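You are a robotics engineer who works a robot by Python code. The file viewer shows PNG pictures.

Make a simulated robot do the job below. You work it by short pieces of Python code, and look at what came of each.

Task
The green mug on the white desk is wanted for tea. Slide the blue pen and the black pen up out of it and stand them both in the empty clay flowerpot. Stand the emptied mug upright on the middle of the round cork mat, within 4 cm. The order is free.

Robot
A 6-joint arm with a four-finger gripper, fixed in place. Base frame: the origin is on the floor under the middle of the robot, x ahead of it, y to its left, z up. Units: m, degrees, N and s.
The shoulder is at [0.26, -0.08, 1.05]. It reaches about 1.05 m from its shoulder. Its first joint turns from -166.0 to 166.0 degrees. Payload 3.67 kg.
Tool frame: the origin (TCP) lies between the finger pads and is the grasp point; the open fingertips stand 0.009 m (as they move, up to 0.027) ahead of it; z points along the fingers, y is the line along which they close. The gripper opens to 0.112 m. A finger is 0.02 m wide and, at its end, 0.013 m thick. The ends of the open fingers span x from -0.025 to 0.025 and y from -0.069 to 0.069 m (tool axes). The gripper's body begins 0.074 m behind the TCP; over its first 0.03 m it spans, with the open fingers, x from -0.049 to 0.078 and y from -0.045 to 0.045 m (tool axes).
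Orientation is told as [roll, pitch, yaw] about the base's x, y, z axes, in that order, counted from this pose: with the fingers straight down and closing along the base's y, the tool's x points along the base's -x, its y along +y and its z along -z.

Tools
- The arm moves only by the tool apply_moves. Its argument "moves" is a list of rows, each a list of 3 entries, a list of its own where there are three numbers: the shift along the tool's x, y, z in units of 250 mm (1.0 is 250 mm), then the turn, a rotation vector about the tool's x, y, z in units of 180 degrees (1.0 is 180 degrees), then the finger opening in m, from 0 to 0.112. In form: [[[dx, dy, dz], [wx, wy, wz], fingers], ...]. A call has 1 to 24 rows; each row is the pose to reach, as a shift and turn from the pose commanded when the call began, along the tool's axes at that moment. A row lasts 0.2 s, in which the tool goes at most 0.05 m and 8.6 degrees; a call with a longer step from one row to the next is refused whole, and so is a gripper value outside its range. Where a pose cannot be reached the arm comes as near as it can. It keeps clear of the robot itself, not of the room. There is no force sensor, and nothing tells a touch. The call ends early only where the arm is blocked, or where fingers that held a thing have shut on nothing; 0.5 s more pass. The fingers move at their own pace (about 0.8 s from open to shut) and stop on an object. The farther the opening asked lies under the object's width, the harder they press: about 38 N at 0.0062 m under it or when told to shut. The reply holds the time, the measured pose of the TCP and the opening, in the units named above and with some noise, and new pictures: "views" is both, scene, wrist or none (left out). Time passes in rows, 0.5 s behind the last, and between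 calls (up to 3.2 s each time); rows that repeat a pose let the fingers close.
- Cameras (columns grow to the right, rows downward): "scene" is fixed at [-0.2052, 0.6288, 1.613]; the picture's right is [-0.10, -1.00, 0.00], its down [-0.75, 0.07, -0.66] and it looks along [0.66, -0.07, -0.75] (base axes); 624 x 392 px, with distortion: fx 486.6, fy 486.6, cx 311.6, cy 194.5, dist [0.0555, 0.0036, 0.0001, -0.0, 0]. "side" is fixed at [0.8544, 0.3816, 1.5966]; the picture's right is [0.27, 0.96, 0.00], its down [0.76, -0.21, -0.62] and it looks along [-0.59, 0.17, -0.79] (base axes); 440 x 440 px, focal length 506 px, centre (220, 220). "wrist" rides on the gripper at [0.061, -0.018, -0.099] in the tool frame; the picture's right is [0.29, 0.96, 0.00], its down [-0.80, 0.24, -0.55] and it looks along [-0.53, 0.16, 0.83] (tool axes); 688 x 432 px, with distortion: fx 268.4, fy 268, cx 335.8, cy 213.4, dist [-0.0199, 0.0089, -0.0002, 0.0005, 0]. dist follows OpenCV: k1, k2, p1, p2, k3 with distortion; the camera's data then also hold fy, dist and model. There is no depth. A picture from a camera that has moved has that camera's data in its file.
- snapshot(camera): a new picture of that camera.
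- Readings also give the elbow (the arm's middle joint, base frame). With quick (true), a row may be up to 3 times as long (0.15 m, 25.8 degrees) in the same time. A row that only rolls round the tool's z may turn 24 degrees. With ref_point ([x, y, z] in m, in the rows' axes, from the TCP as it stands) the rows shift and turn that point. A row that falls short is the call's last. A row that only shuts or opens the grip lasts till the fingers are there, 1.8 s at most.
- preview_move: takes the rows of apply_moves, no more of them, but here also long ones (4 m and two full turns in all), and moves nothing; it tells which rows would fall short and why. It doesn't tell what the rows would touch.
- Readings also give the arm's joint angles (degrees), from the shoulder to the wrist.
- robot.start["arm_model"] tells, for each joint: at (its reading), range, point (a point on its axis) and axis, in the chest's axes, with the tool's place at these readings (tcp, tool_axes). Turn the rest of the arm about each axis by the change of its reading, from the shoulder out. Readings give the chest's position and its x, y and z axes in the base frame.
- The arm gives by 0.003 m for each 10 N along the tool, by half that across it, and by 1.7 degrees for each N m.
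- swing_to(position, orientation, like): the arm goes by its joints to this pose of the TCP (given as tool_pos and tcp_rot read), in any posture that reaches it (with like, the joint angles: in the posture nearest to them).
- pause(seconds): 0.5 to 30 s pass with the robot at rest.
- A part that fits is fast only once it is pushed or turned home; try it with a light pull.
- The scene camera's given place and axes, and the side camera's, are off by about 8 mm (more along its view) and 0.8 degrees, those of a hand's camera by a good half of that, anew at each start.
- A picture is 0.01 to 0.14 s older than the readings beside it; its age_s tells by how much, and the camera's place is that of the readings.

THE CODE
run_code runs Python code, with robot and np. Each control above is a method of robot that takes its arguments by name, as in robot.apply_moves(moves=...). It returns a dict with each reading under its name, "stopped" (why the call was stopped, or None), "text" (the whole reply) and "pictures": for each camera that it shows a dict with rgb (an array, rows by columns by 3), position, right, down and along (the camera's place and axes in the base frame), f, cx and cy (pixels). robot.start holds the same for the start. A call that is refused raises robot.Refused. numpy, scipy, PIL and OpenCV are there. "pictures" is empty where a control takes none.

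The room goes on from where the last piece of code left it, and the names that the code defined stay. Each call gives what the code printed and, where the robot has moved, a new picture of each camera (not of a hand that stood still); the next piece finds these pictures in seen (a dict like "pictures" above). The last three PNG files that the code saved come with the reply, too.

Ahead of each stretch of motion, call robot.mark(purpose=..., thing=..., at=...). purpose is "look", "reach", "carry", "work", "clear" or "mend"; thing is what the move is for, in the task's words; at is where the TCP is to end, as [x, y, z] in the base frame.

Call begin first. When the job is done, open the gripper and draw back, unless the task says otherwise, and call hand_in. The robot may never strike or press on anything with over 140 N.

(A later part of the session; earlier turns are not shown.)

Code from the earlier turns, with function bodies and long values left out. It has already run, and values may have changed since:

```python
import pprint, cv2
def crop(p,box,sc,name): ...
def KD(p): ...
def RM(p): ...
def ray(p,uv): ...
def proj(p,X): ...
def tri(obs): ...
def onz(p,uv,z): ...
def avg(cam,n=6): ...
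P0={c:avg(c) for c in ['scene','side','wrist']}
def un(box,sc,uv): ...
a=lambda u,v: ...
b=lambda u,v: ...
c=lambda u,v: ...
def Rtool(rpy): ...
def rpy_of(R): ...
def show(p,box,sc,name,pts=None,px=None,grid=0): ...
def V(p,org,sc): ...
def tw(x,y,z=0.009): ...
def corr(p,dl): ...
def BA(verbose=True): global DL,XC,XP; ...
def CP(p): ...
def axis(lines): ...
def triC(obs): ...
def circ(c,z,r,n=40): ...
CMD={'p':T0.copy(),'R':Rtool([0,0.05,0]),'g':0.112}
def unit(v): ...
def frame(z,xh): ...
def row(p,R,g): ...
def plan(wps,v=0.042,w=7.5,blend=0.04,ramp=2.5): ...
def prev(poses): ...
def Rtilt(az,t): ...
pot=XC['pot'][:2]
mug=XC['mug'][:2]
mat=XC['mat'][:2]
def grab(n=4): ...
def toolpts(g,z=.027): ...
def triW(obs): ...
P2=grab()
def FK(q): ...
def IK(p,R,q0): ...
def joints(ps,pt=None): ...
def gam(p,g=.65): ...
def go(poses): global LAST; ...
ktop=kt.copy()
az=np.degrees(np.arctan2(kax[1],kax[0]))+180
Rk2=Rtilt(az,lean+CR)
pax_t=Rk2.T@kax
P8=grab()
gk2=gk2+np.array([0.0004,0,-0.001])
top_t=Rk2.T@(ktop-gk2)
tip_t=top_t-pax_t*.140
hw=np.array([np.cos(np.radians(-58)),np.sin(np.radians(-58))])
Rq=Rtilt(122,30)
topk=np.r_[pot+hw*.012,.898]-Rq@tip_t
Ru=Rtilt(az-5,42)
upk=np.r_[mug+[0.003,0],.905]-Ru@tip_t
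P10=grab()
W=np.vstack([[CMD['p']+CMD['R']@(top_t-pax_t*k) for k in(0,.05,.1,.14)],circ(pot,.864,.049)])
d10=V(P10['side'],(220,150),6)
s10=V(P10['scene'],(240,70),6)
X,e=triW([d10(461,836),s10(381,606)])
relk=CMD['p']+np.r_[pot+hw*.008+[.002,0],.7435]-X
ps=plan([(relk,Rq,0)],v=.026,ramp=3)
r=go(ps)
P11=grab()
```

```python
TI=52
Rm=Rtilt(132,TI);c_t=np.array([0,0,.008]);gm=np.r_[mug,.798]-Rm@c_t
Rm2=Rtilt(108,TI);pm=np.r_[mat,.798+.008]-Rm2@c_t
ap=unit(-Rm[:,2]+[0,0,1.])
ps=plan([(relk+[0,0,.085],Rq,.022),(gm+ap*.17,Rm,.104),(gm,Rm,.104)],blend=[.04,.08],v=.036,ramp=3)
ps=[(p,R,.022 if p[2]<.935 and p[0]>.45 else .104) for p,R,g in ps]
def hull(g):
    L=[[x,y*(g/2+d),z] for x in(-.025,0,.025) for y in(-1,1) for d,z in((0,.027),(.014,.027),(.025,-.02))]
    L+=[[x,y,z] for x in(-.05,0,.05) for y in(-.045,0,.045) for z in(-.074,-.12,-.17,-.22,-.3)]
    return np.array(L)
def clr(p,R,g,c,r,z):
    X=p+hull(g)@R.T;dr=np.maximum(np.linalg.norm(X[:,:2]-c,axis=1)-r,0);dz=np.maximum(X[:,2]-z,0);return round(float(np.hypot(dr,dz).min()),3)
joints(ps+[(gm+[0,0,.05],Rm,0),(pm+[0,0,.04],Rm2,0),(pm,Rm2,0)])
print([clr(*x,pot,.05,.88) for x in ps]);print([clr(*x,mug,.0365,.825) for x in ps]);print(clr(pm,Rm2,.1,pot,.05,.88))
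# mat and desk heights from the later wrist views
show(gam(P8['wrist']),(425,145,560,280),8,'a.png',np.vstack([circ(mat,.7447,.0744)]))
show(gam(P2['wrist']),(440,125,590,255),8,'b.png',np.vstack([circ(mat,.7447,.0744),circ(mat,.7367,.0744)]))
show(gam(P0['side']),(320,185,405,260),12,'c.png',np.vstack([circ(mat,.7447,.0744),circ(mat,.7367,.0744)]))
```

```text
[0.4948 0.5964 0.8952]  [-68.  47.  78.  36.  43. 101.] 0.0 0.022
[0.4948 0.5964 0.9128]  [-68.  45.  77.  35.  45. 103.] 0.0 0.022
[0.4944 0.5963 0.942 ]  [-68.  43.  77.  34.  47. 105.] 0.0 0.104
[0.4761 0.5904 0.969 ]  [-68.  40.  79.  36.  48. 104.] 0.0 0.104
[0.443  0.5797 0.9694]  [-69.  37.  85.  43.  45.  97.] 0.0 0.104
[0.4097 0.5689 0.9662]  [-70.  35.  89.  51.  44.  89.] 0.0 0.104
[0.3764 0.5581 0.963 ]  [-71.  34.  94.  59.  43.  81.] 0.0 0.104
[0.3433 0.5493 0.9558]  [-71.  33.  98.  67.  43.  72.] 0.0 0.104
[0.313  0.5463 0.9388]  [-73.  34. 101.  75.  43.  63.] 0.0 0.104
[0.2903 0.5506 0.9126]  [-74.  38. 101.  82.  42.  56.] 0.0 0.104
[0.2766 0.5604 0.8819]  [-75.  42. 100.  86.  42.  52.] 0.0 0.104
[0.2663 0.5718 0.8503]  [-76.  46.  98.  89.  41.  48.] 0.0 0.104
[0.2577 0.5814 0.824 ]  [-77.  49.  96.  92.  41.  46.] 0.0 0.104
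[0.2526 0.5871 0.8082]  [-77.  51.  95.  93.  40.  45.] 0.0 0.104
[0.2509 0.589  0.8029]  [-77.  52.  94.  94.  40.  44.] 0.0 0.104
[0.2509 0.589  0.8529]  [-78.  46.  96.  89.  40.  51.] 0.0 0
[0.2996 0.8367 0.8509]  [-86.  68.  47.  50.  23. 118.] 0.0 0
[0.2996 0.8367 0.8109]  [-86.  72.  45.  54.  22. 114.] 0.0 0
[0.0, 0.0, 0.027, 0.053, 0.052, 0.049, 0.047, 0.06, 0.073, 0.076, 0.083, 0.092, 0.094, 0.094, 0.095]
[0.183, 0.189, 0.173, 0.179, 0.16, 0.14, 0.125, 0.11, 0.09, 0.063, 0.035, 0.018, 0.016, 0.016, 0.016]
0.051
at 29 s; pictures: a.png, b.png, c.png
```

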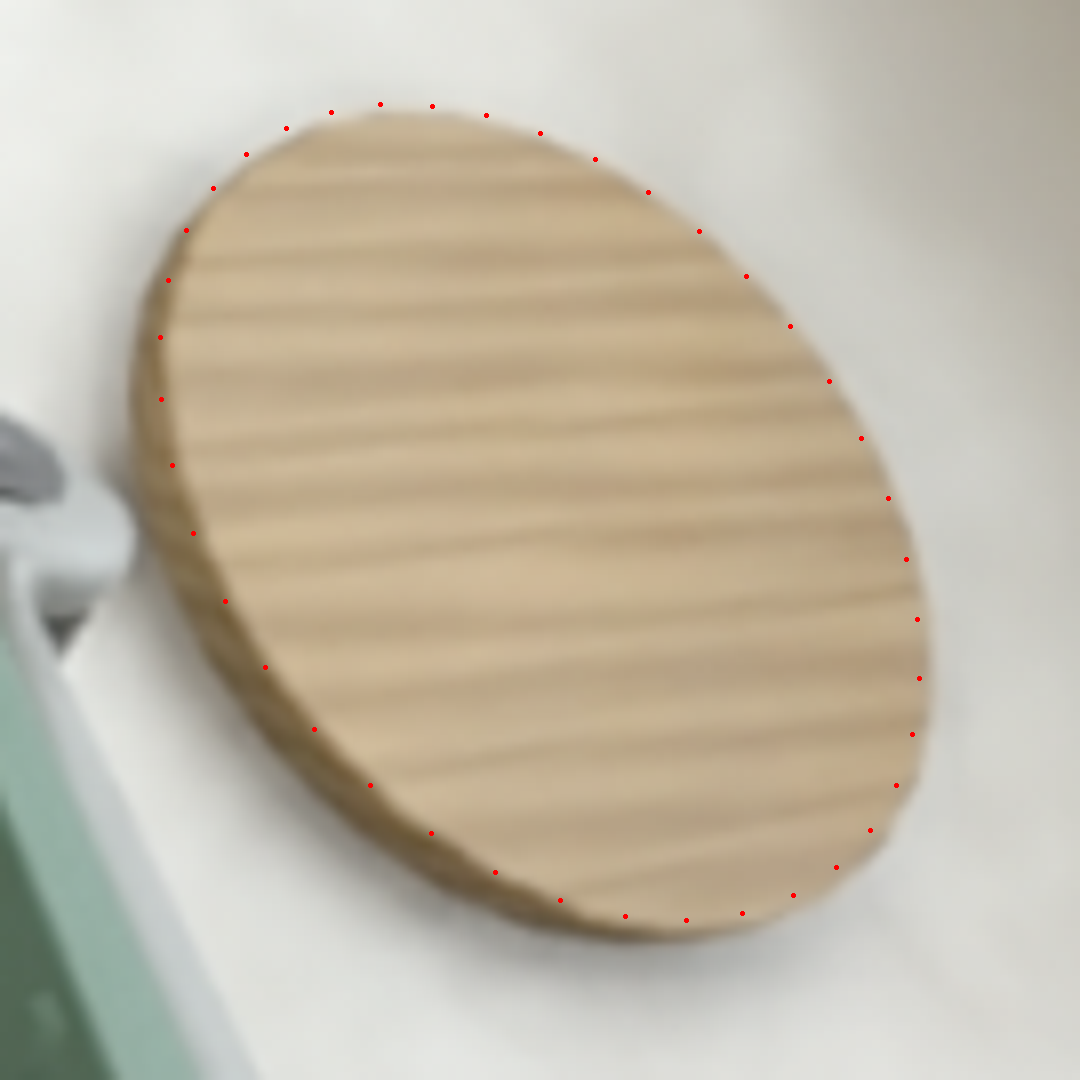

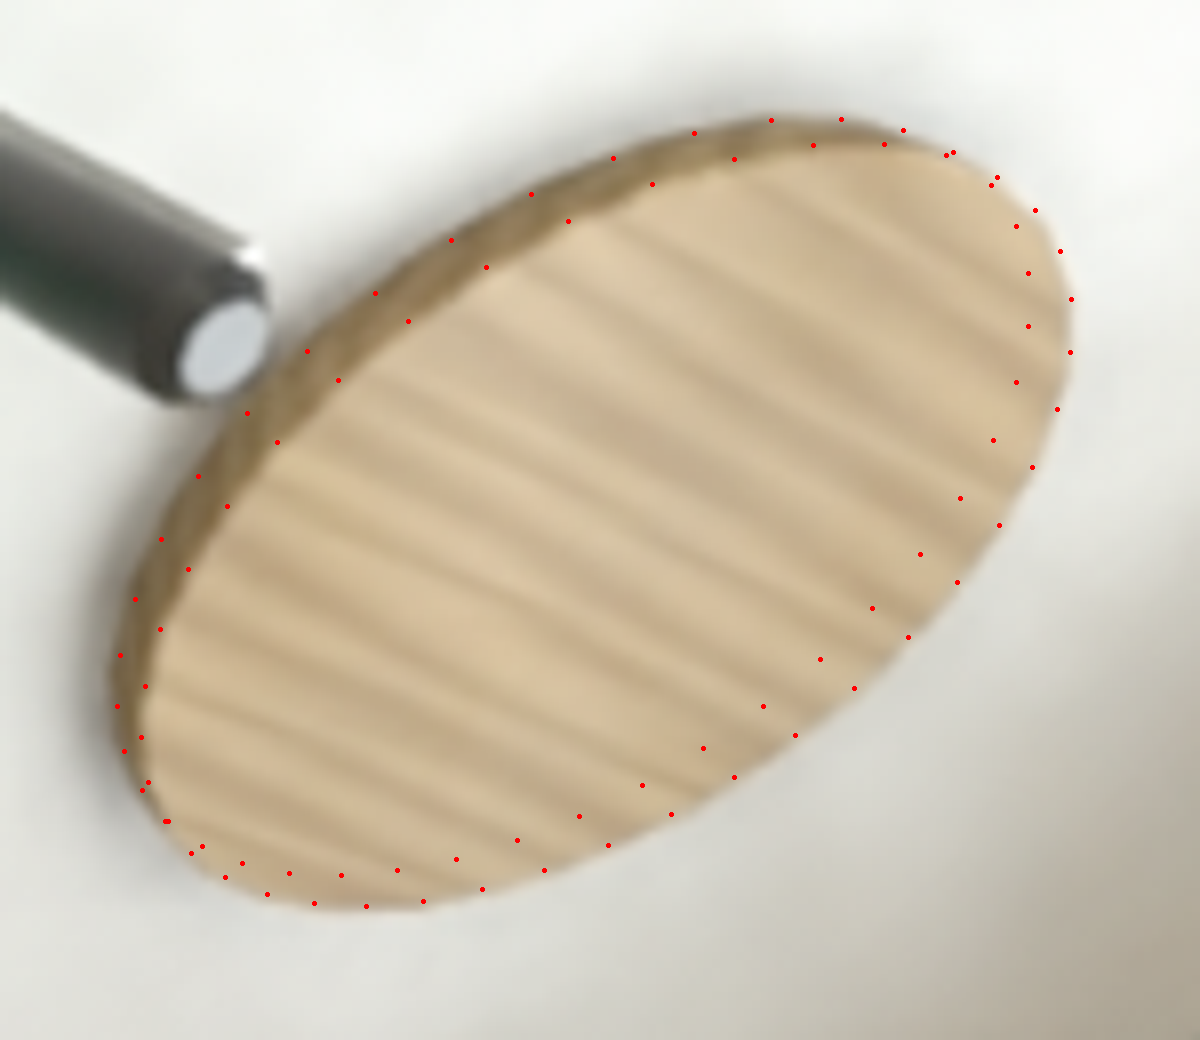

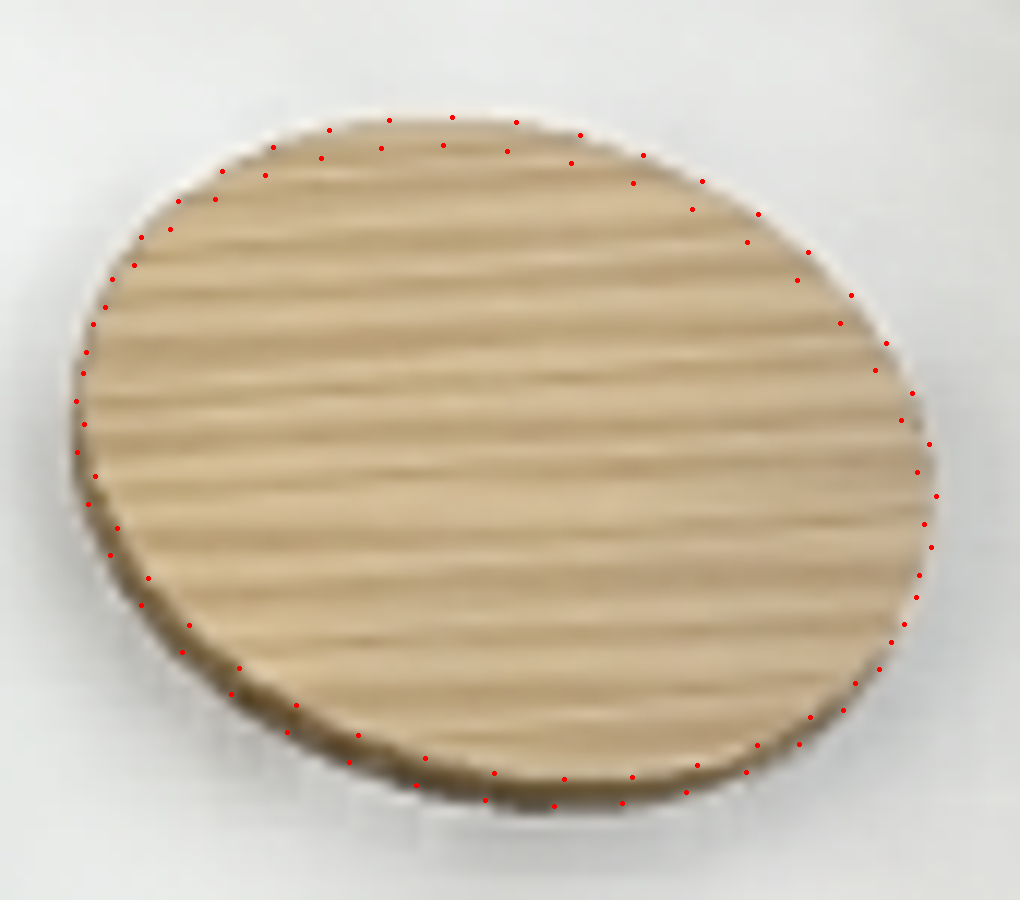

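```python
ps=[(p,R,.022 if i<3 else .104) for i,(p,R,g) in enumerate(ps)]
robot.mark(purpose='reach',thing='green mug',at=list(map(float,gm)))
go(ps)
P12=grab()
W=np.vstack([circ(mug,.8243,.0364),[np.r_[mug+sg*Rm[:2,1]*.036,z] for sg in(-1,1) for z in(.778,.798,.818)]])
show(gam(P12['wrist']),(100,40,580,400),3,'a.png',W)
show(gam(P12['scene']),(260,150,400,350),6,'c.png')
```

```text
time_s: 32.9
tool_pos: [0.2505, 0.5899, 0.8025]
tcp_rot: [0.1, 52.2, -47.8]
grip_width: 0.1047
joint angles: [-77.2, 52.1, 0.0, 94.5, 93.7, 40.3, 44.0]
elbow: [0.3363, 0.2693, 1.2765]
joints allow a turn about the tool's z of: [130.0, -210.0]
chest position: [0.2604, 0.0021, 1.0491]
chest axes: [[1.0, 0.0, -0.0012], [0.0, 1.0, -0.0014], [0.0012, 0.0014, 1.0]]
stopped None cmd [0.2509 0.589  0.8029] [ -0.  52. -48.] err [-0.0004  0.0009 -0.0004]
at 33 s; pictures: scene, wrist, side, a.png, c.png
```

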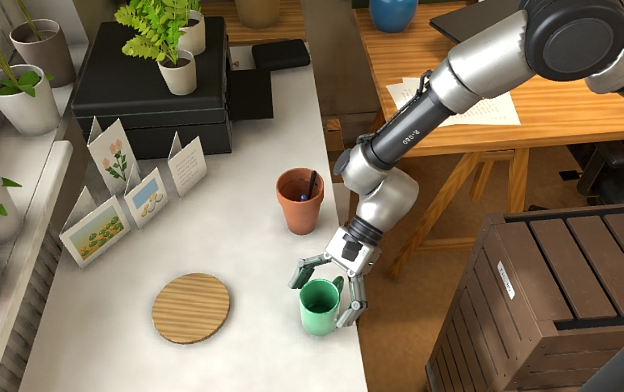

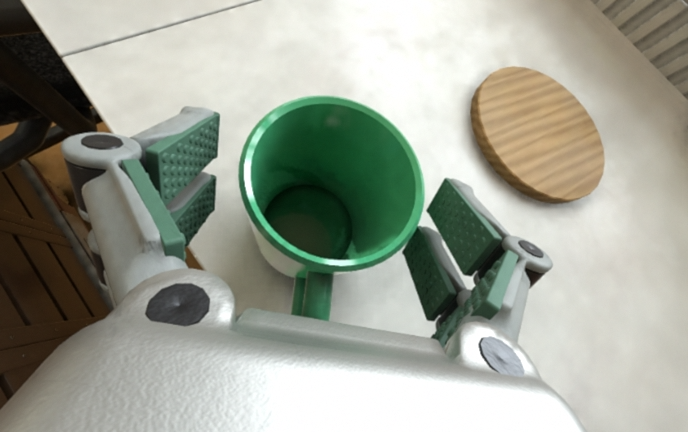

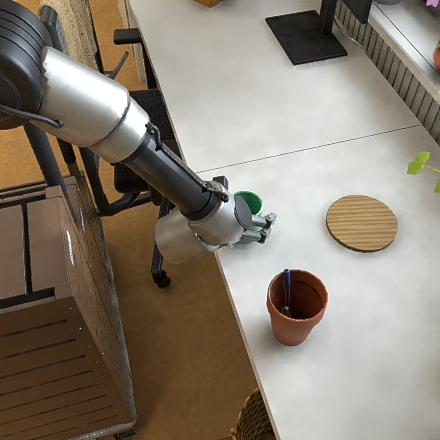

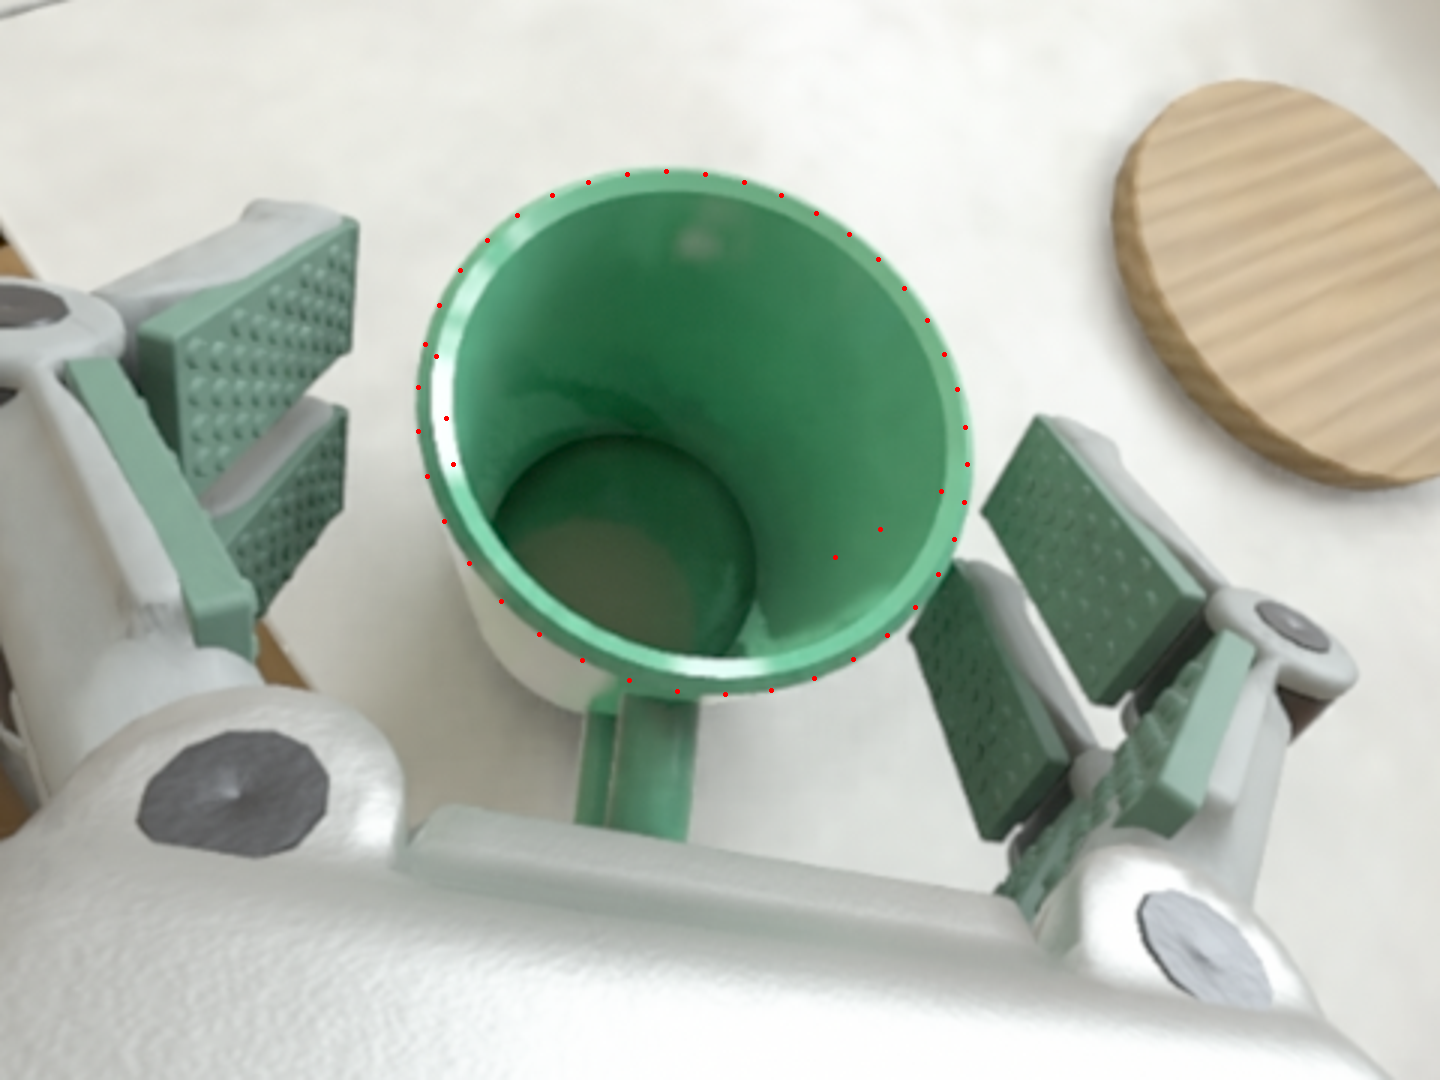

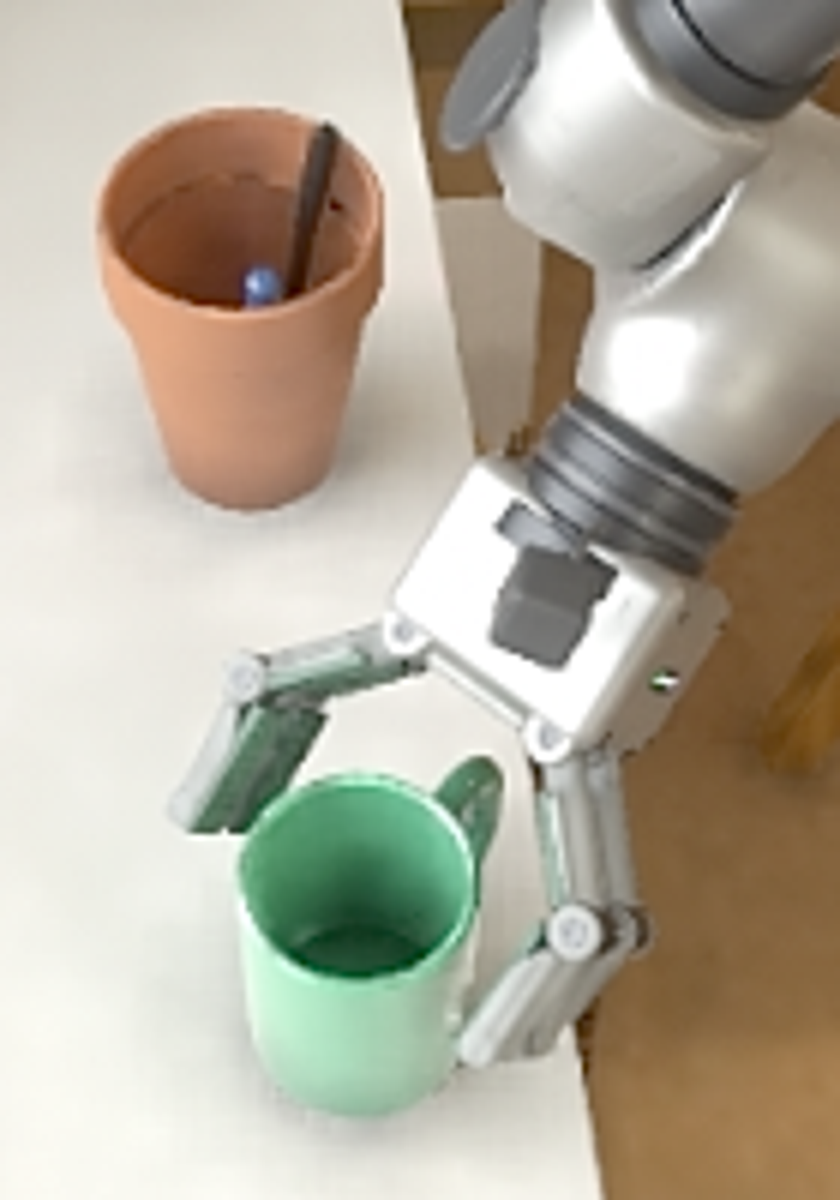

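```python
go([(gm,Rm,0.055)])
P13=grab();pick=np.array(LAST['tool_pos'])
show(gam(P13['wrist']),(100,40,580,400),3,'a.png',W)
show(gam(P13['scene']),(280,220,400,350),8,'c.png',circ(mug,.8243,.0364))
```

```text
time_s: 33.8
tool_pos: [0.2521, 0.589, 0.8032]
tcp_rot: [-0.2, 52.1, -48.0]
grip_width: 0.0718
joint angles: [-77.2, 52.0, 0.0, 94.5, 93.5, 40.4, 44.2]
elbow: [0.3398, 0.27, 1.2771]
joints allow a turn about the tool's z of: [130.0, -210.0]
chest position: [0.2604, 0.002, 1.0491]
chest axes: [[1.0, 0.0, -0.0012], [0.0, 1.0, -0.0014], [0.0012, 0.0014, 1.0]]
stopped None cmd [0.2509 0.589  0.8029] [ -0.  52. -48.] err [ 0.0012 -0.      0.0003]
at 34 s; pictures: scene, wrist, side, a.png, c.png
```

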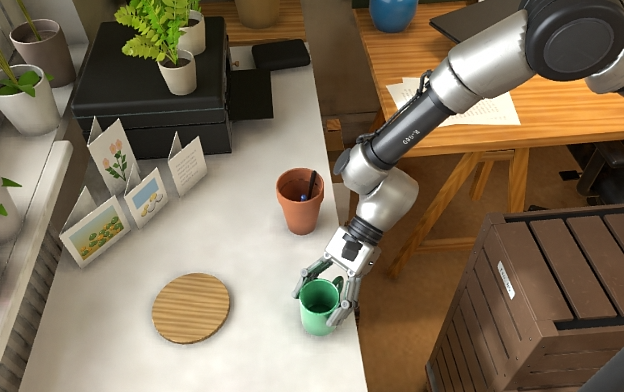

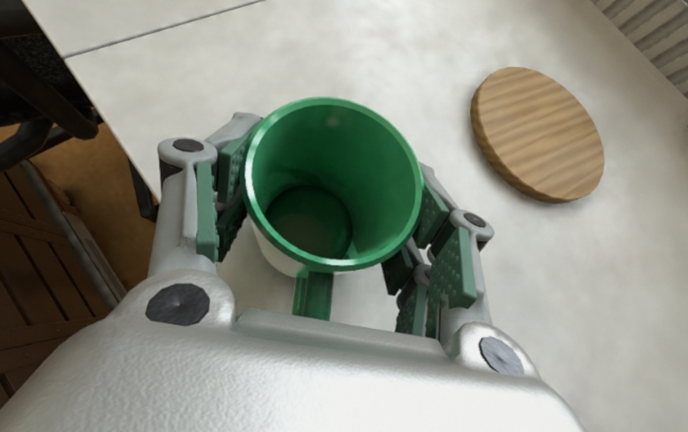

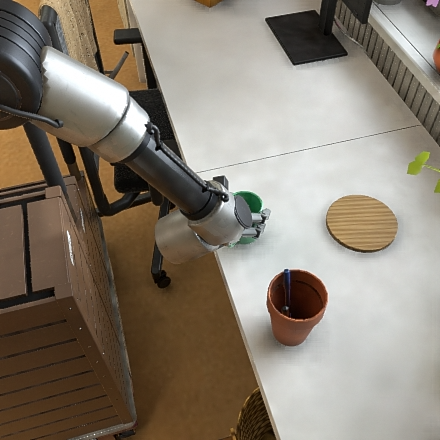

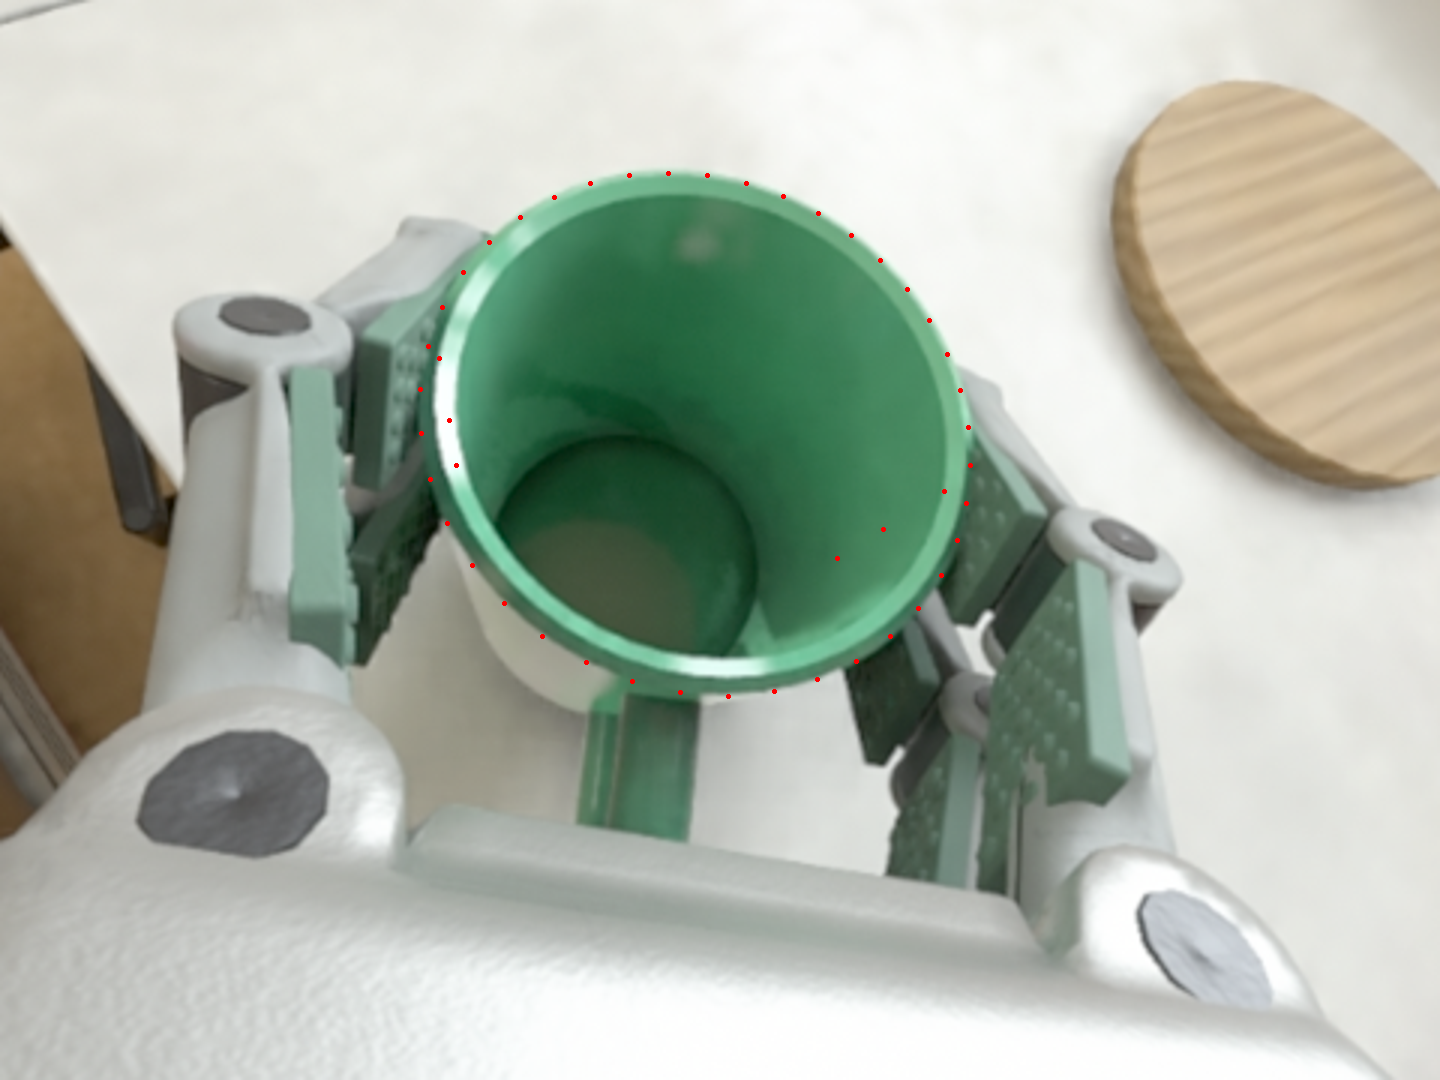

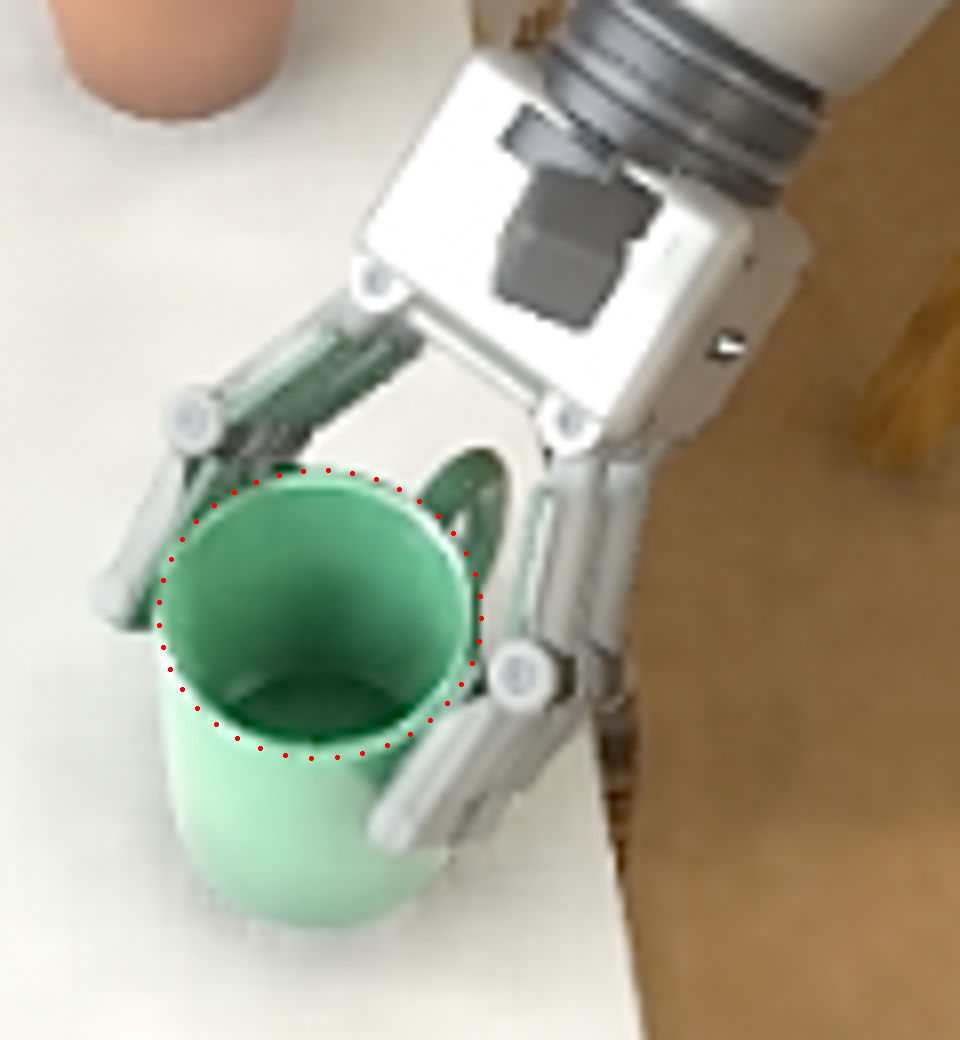

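```python
pm=np.r_[mat,.798+.009]-Rm2@c_t
Rm1=Rtilt(130,TI)
ps=plan([(gm+[0,0,.05],Rm1,.055),(pm+[0,0,.04],Rm2,.055),(pm,Rm2,.055)],blend=[.04,.032],v=.028,ramp=4)
print([clr(p,R,.072,pot,.05,.88) for p,R,g in ps])
joints(ps)
assert min(clr(p,R,.072,pot,.05,.88) for p,R,g in ps)>.025
robot.mark(purpose='carry',thing='green mug',at=list(map(float,pm)))
go(ps)
P14=grab()
W=np.vstack([circ(mat,.8338,.0364),circ(mat,.7447,.0744)])
show(gam(P14['wrist']),(100,40,580,400),3,'a.png',W)
show(gam(P14['side']),(290,150,420,270),8,'b.png',W)
show(gam(P14['scene']),(130,210,270,355),8,'c.png',W)
```

```text
[0.095, 0.096, 0.096, 0.089, 0.078, 0.069, 0.063, 0.058, 0.056, 0.058, 0.063, 0.072, 0.07, 0.06, 0.053, 0.051]
[0.2509 0.589  0.8062]  [-77.  52.  95.  93.  40.  45.] 0.0 0.055
[0.2509 0.5891 0.8161]  [-77.  51.  95.  93.  40.  46.] 0.0 0.055
[0.2515 0.5921 0.8321]  [-78.  49.  95.  92.  39.  48.] 0.0 0.055
[0.2544 0.6069 0.8486]  [-78.  48.  94.  91.  37.  52.] 0.0 0.055
[0.2594 0.6321 0.8528]  [-79.  49.  90.  89.  35.  57.] 0.0 0.055
[0.2644 0.6579 0.8526]  [-80.  50.  86.  88.  33.  62.] 0.0 0.055
[0.2695 0.6837 0.8525]  [-80.  52.  81.  85.  31.  67.] 0.0 0.055
[0.2746 0.7095 0.8524]  [-81.  54.  76.  82.  29.  73.] 0.0 0.055
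[0.2797 0.7352 0.8523]  [-82.  57.  71.  78.  27.  80.] 0.0 0.055
[0.2847 0.761  0.8522]  [-83.  59.  66.  73.  26.  88.] 0.0 0.055
[0.2898 0.7868 0.8521]  [-84.  62.  60.  67.  24.  97.] 0.0 0.055
[0.2949 0.8125 0.8515]  [-85.  65.  53.  59.  23. 107.] 0.0 0.055
[0.2986 0.8315 0.8405]  [-86.  69.  48.  53.  23. 114.] 0.0 0.055
[0.2996 0.8364 0.8251]  [-86.  71.  45.  53.  22. 115.] 0.0 0.055
[0.2996 0.8367 0.8152]  [-86.  72.  45.  53.  22. 114.] 0.0 0.055
[0.2996 0.8367 0.8119]  [-86.  72.  45.  54.  22. 114.] 0.0 0.055
time_s: 37.3
tool_pos: [0.2994, 0.8385, 0.815]
tcp_rot: [-0.2, 52.4, -72.1]
grip_width: 0.0718
joint angles: [-85.6, 71.6, 0.0, 45.1, 54.7, 21.7, 113.2]
elbow: [0.2941, 0.3341, 1.1424]
joints allow a turn about the tool's z of: [60.0, -280.0]
chest position: [0.2632, 0.0022, 1.0491]
chest axes: [[1.0, 0.0001, -0.0011], [-0.0001, 1.0, -0.0018], [0.0011, 0.0018, 1.0]]
stopped None cmd [0.2996 0.8367 0.8119] [  0.  52. -72.] err [-0.0002  0.0018  0.0031]
at 37 s; pictures: scene, wrist, side, a.png, b.png, c.png
```

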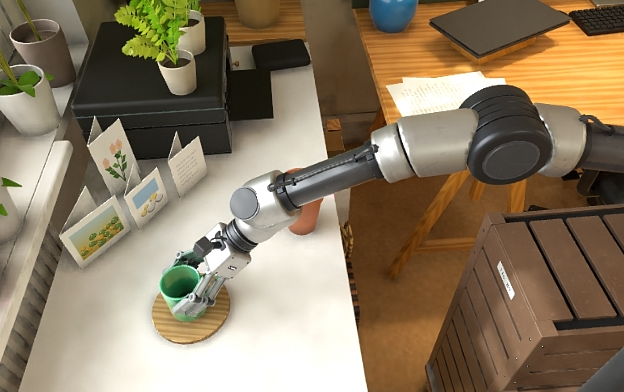

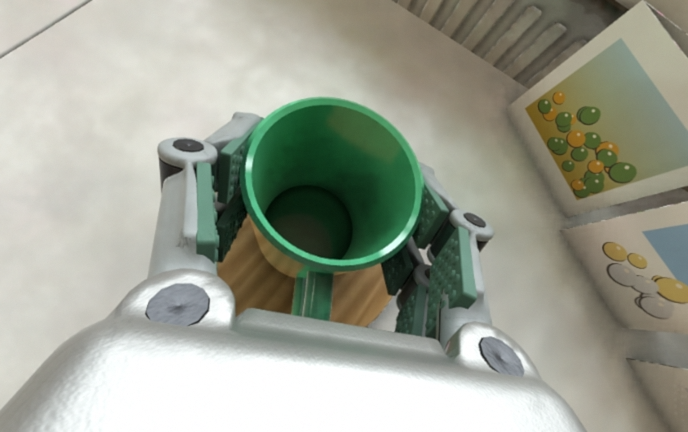

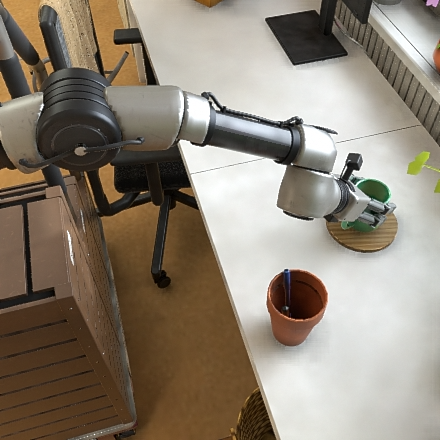

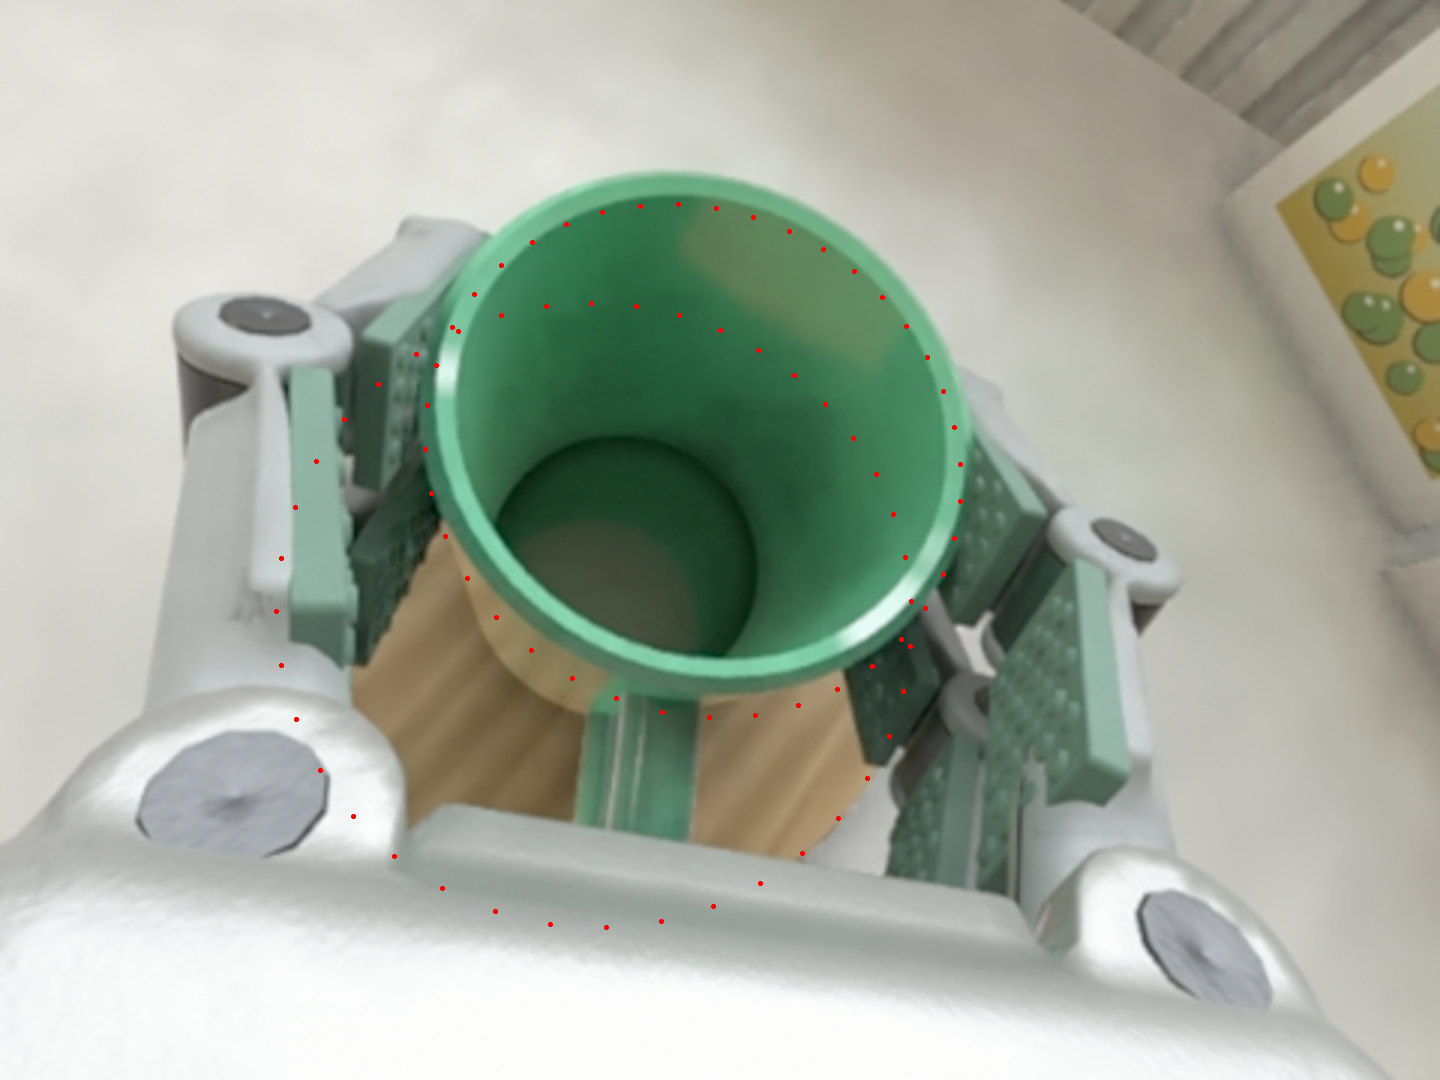

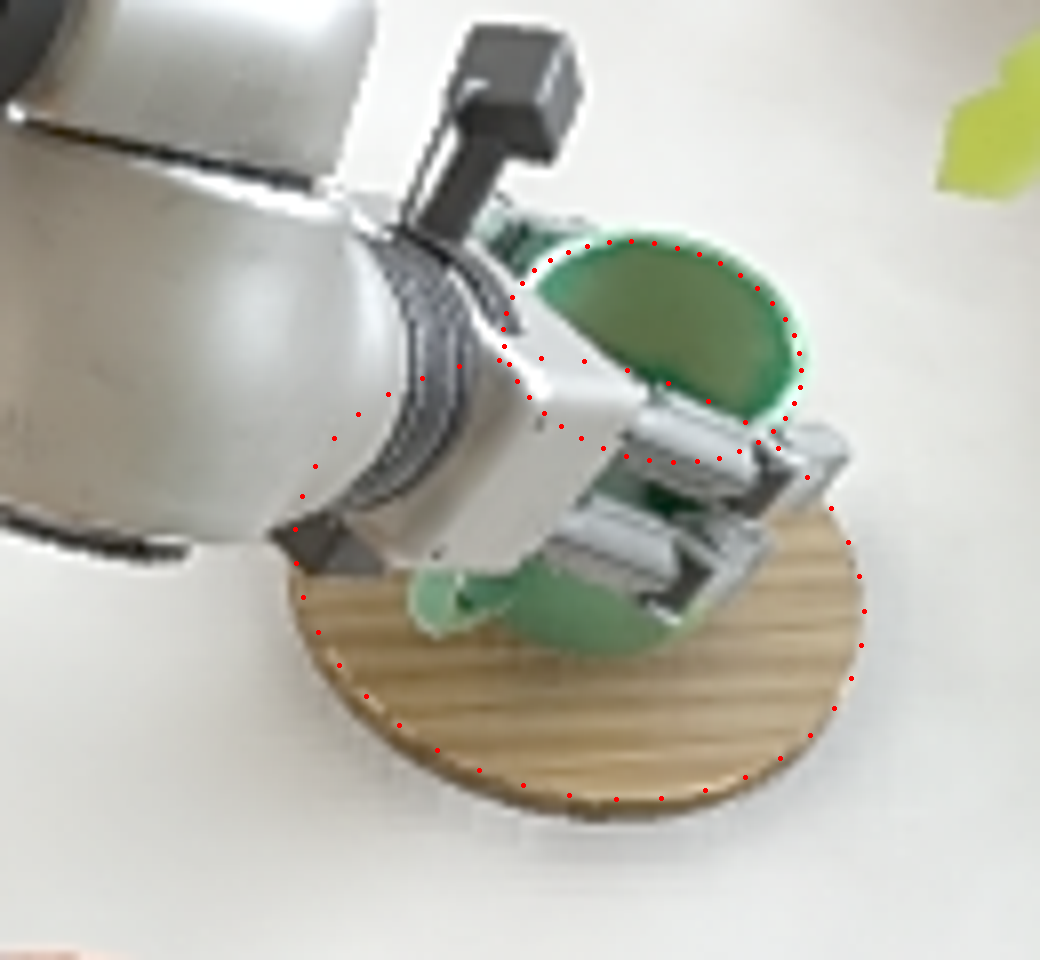

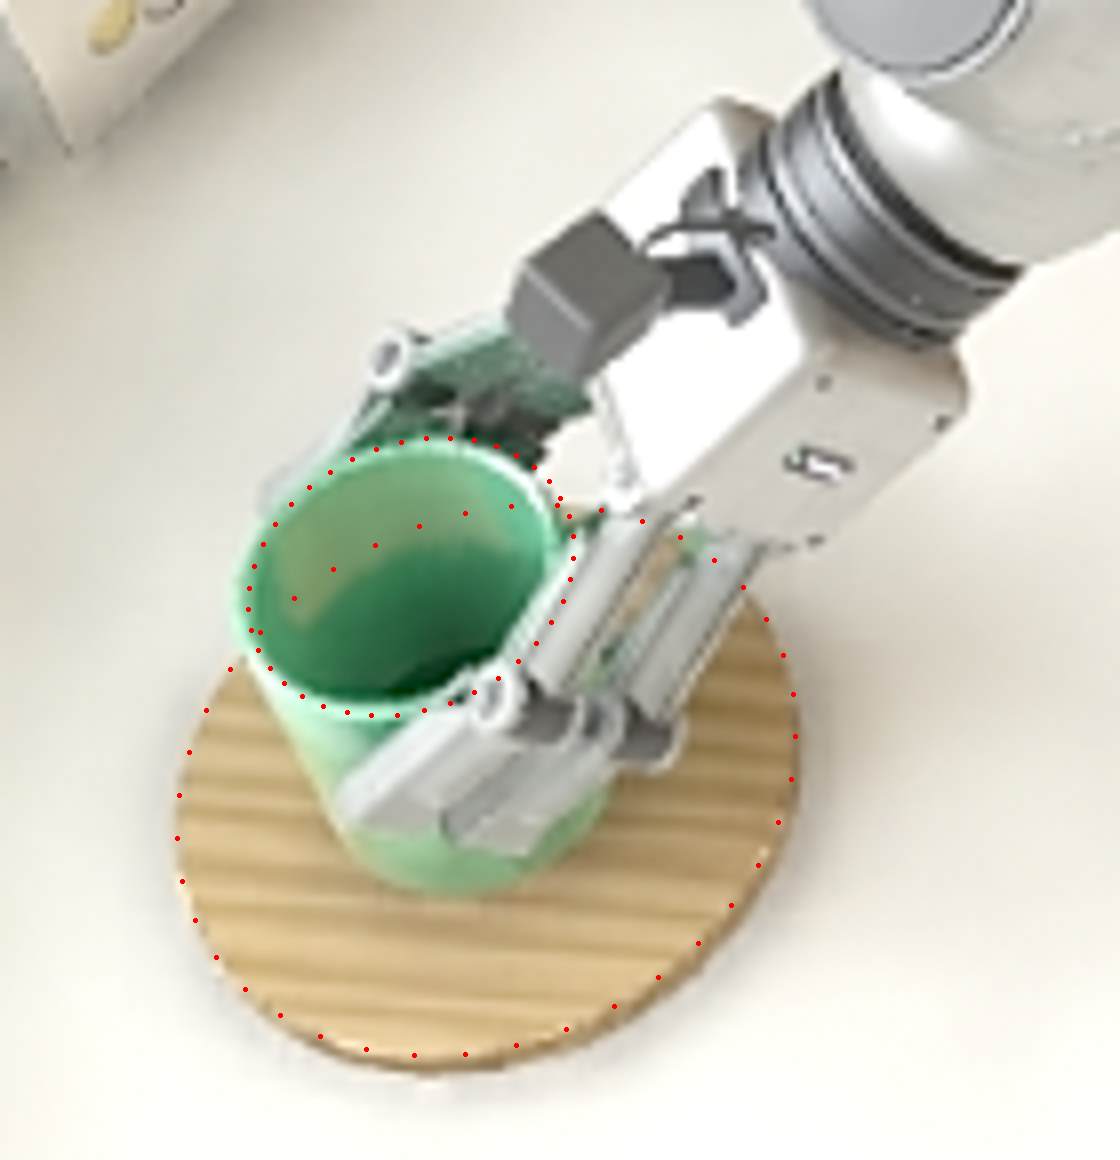

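```python
L=np.array([robot.snapshot(camera='wrist')['pictures']['wrist']['position'] for i in range(6)]);print(L, P13['wrist']['position'],P12['wrist']['position'])
print(FK([-77.2, 52.0, 0.0, 94.5, 93.5, 40.4, 44.2])[0],FK(LAST['joint angles'])[0])
print(P14['wrist']['along'],P13['wrist']['along'])
show(gam(P13['wrist']),(460,55,620,215),7,'a.png',np.vstack([circ(mat,.7447,.0747),circ(mat,.7347,.0747)]))
```

```text
[[0.2947 0.7942 0.925 ]
 [0.2947 0.7942 0.925 ]
 [0.2947 0.7942 0.925 ]
 [0.2947 0.7942 0.925 ]
 [0.2947 0.7942 0.925 ]
 [0.2947 0.7942 0.925 ]] [0.2655 0.5474 0.9119] [0.2657 0.5473 0.9118]
[0.2501 0.5885 0.8047] [0.2986 0.8373 0.8181]
[ 0.0457  0.3672 -0.929 ] [-0.1053  0.3521 -0.93  ]
at 37 s; pictures: a.png
```

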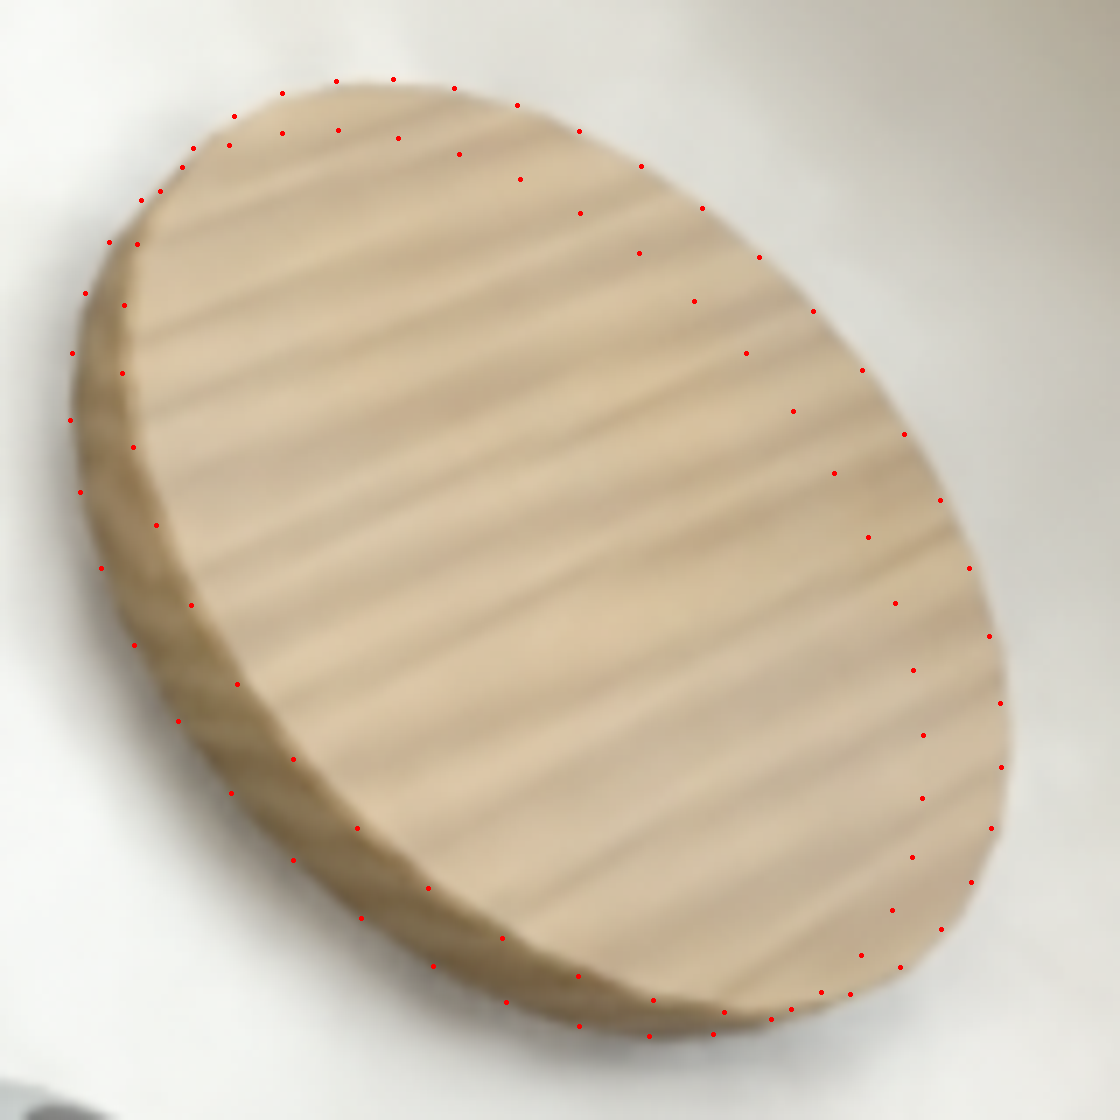

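```python
pm2=pm+np.array([0,-0.0005,-0.0037])
robot.mark(purpose='carry',thing='green mug',at=list(map(float,pm2)))
go([(pm2,Rm2,.055)])
p=robot.snapshot(camera='wrist')['pictures']['wrist'];print('rise',p['position'][2]-P13['wrist']['position'][2],p['along'])
```

```text
time_s: 37.7
tool_pos: [0.2994, 0.8384, 0.8149]
tcp_rot: [-0.1, 52.4, -72.0]
grip_width: 0.0718
joint angles: [-85.6, 71.7, 0.0, 45.1, 54.8, 21.7, 113.1]
elbow: [0.2931, 0.3344, 1.1461]
joints allow a turn about the tool's z of: [60.0, -280.0]
chest position: [0.2631, 0.0018, 1.0491]
chest axes: [[1.0, 0.0, -0.001], [0.0, 1.0, -0.0014], [0.001, 0.0014, 1.0]]
stopped None cmd [0.2996 0.8362 0.8082] [  0.  52. -72.] err [-0.0002  0.0022  0.0067]
rise 0.013000000000000012 [ 0.0464  0.3682 -0.9286]
at 38 s; pictures: scene, wrist, side
```

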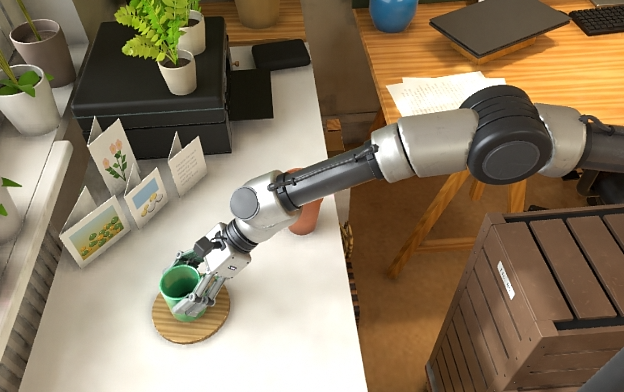

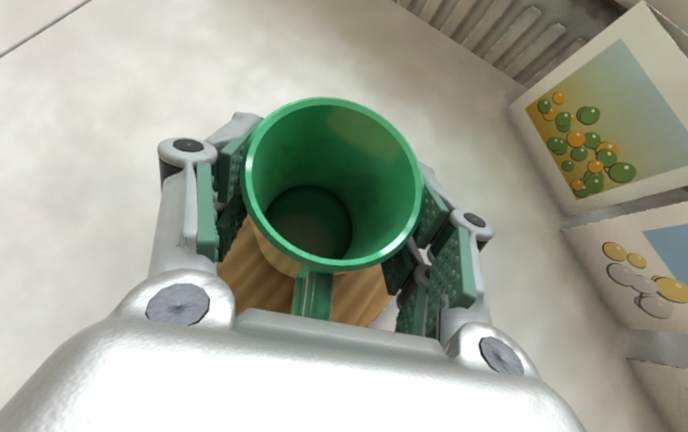

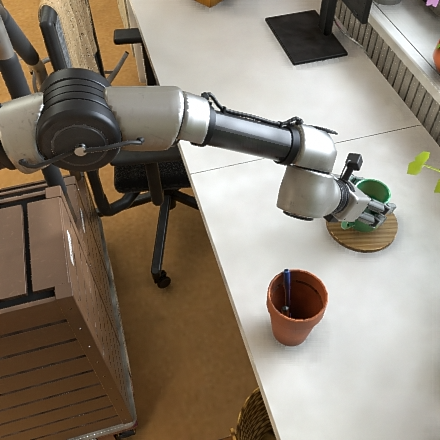

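```python
P15=grab(6)
print(np.array(FK(LAST['joint angles'])[2]))
def shift(A,B,box):
    f=lambda p:cv2.cvtColor(p['rgb'],cv2.COLOR_RGB2GRAY)[box[1]:box[3],box[0]:box[2]].astype(np.float32)
    M=np.eye(2,3,dtype=np.float32)
    try: cc,M=cv2.findTransformECC(f(A),f(B),M,cv2.MOTION_TRANSLATION)
    except Exception as e: return None
    return np.round(M[:,2],2),round(cc,3)
for nm,cam,box in(('crate','scene',(470,230,600,370)),('crate','side',(0,240,100,330)),('pot','side',(260,262,335,350)),('cards','scene',(55,115,165,270)),('mat','scene',(148,322,232,348))):
    print(nm,shift(P13[cam],P14[cam],box),shift(P13[cam],P15[cam],box),shift(P0[cam],P15[cam],box))
show(gam(P15['scene']),(120,60,624,360),3,'a.png')
show(gam(P15['side']),(0,40,440,360),3,'b.png')
show(gam(P15['side']),(320,170,410,260),12,'c.png',np.vstack([circ(mat+[0,.002],.7447,.033)]))
```

```text
[[ 0.2594 -0.0795  0.8997]
 [ 0.2595 -0.0796  1.0497]
 [ 0.2687  0.0409  1.0896]
 [ 0.2914  0.3343  1.1448]
 [ 0.301   0.4594  1.1262]
 [ 0.3563  0.6585  0.9606]
 [ 0.3392  0.7113  0.9179]]
crate (array([-0.34,  0.03], dtype=float32), 0.985) (array([-0.23,  0.01], dtype=float32), 0.987) (array([-0.59,  0.28], dtype=float32), 0.984)
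crate (array([ 0.3 , -0.02], dtype=float32), 0.991) (array([ 0.2 , -0.07], dtype=float32), 0.994) (array([ 0.71, -0.14], dtype=float32), 0.993)
pot (array([-0.12, -0.11], dtype=float32), 0.995) (array([-0.12, -0.11], dtype=float32), 0.994) (array([-0.32, -0.36], dtype=float32), 0.979)
cards (array([ 0.02, -0.02], dtype=float32), 0.997) (array([ 0.02, -0.02], dtype=float32), 0.997) (array([ 0.02, -0.01], dtype=float32), 0.997)
mat (array([ 0.25, -0.42], dtype=float32), 0.89) (array([ 0.27, -0.38], dtype=float32), 0.89) (array([ 0.31, -0.38], dtype=float32), 0.888)
at 38 s; pictures: a.png, b.png, c.png
```

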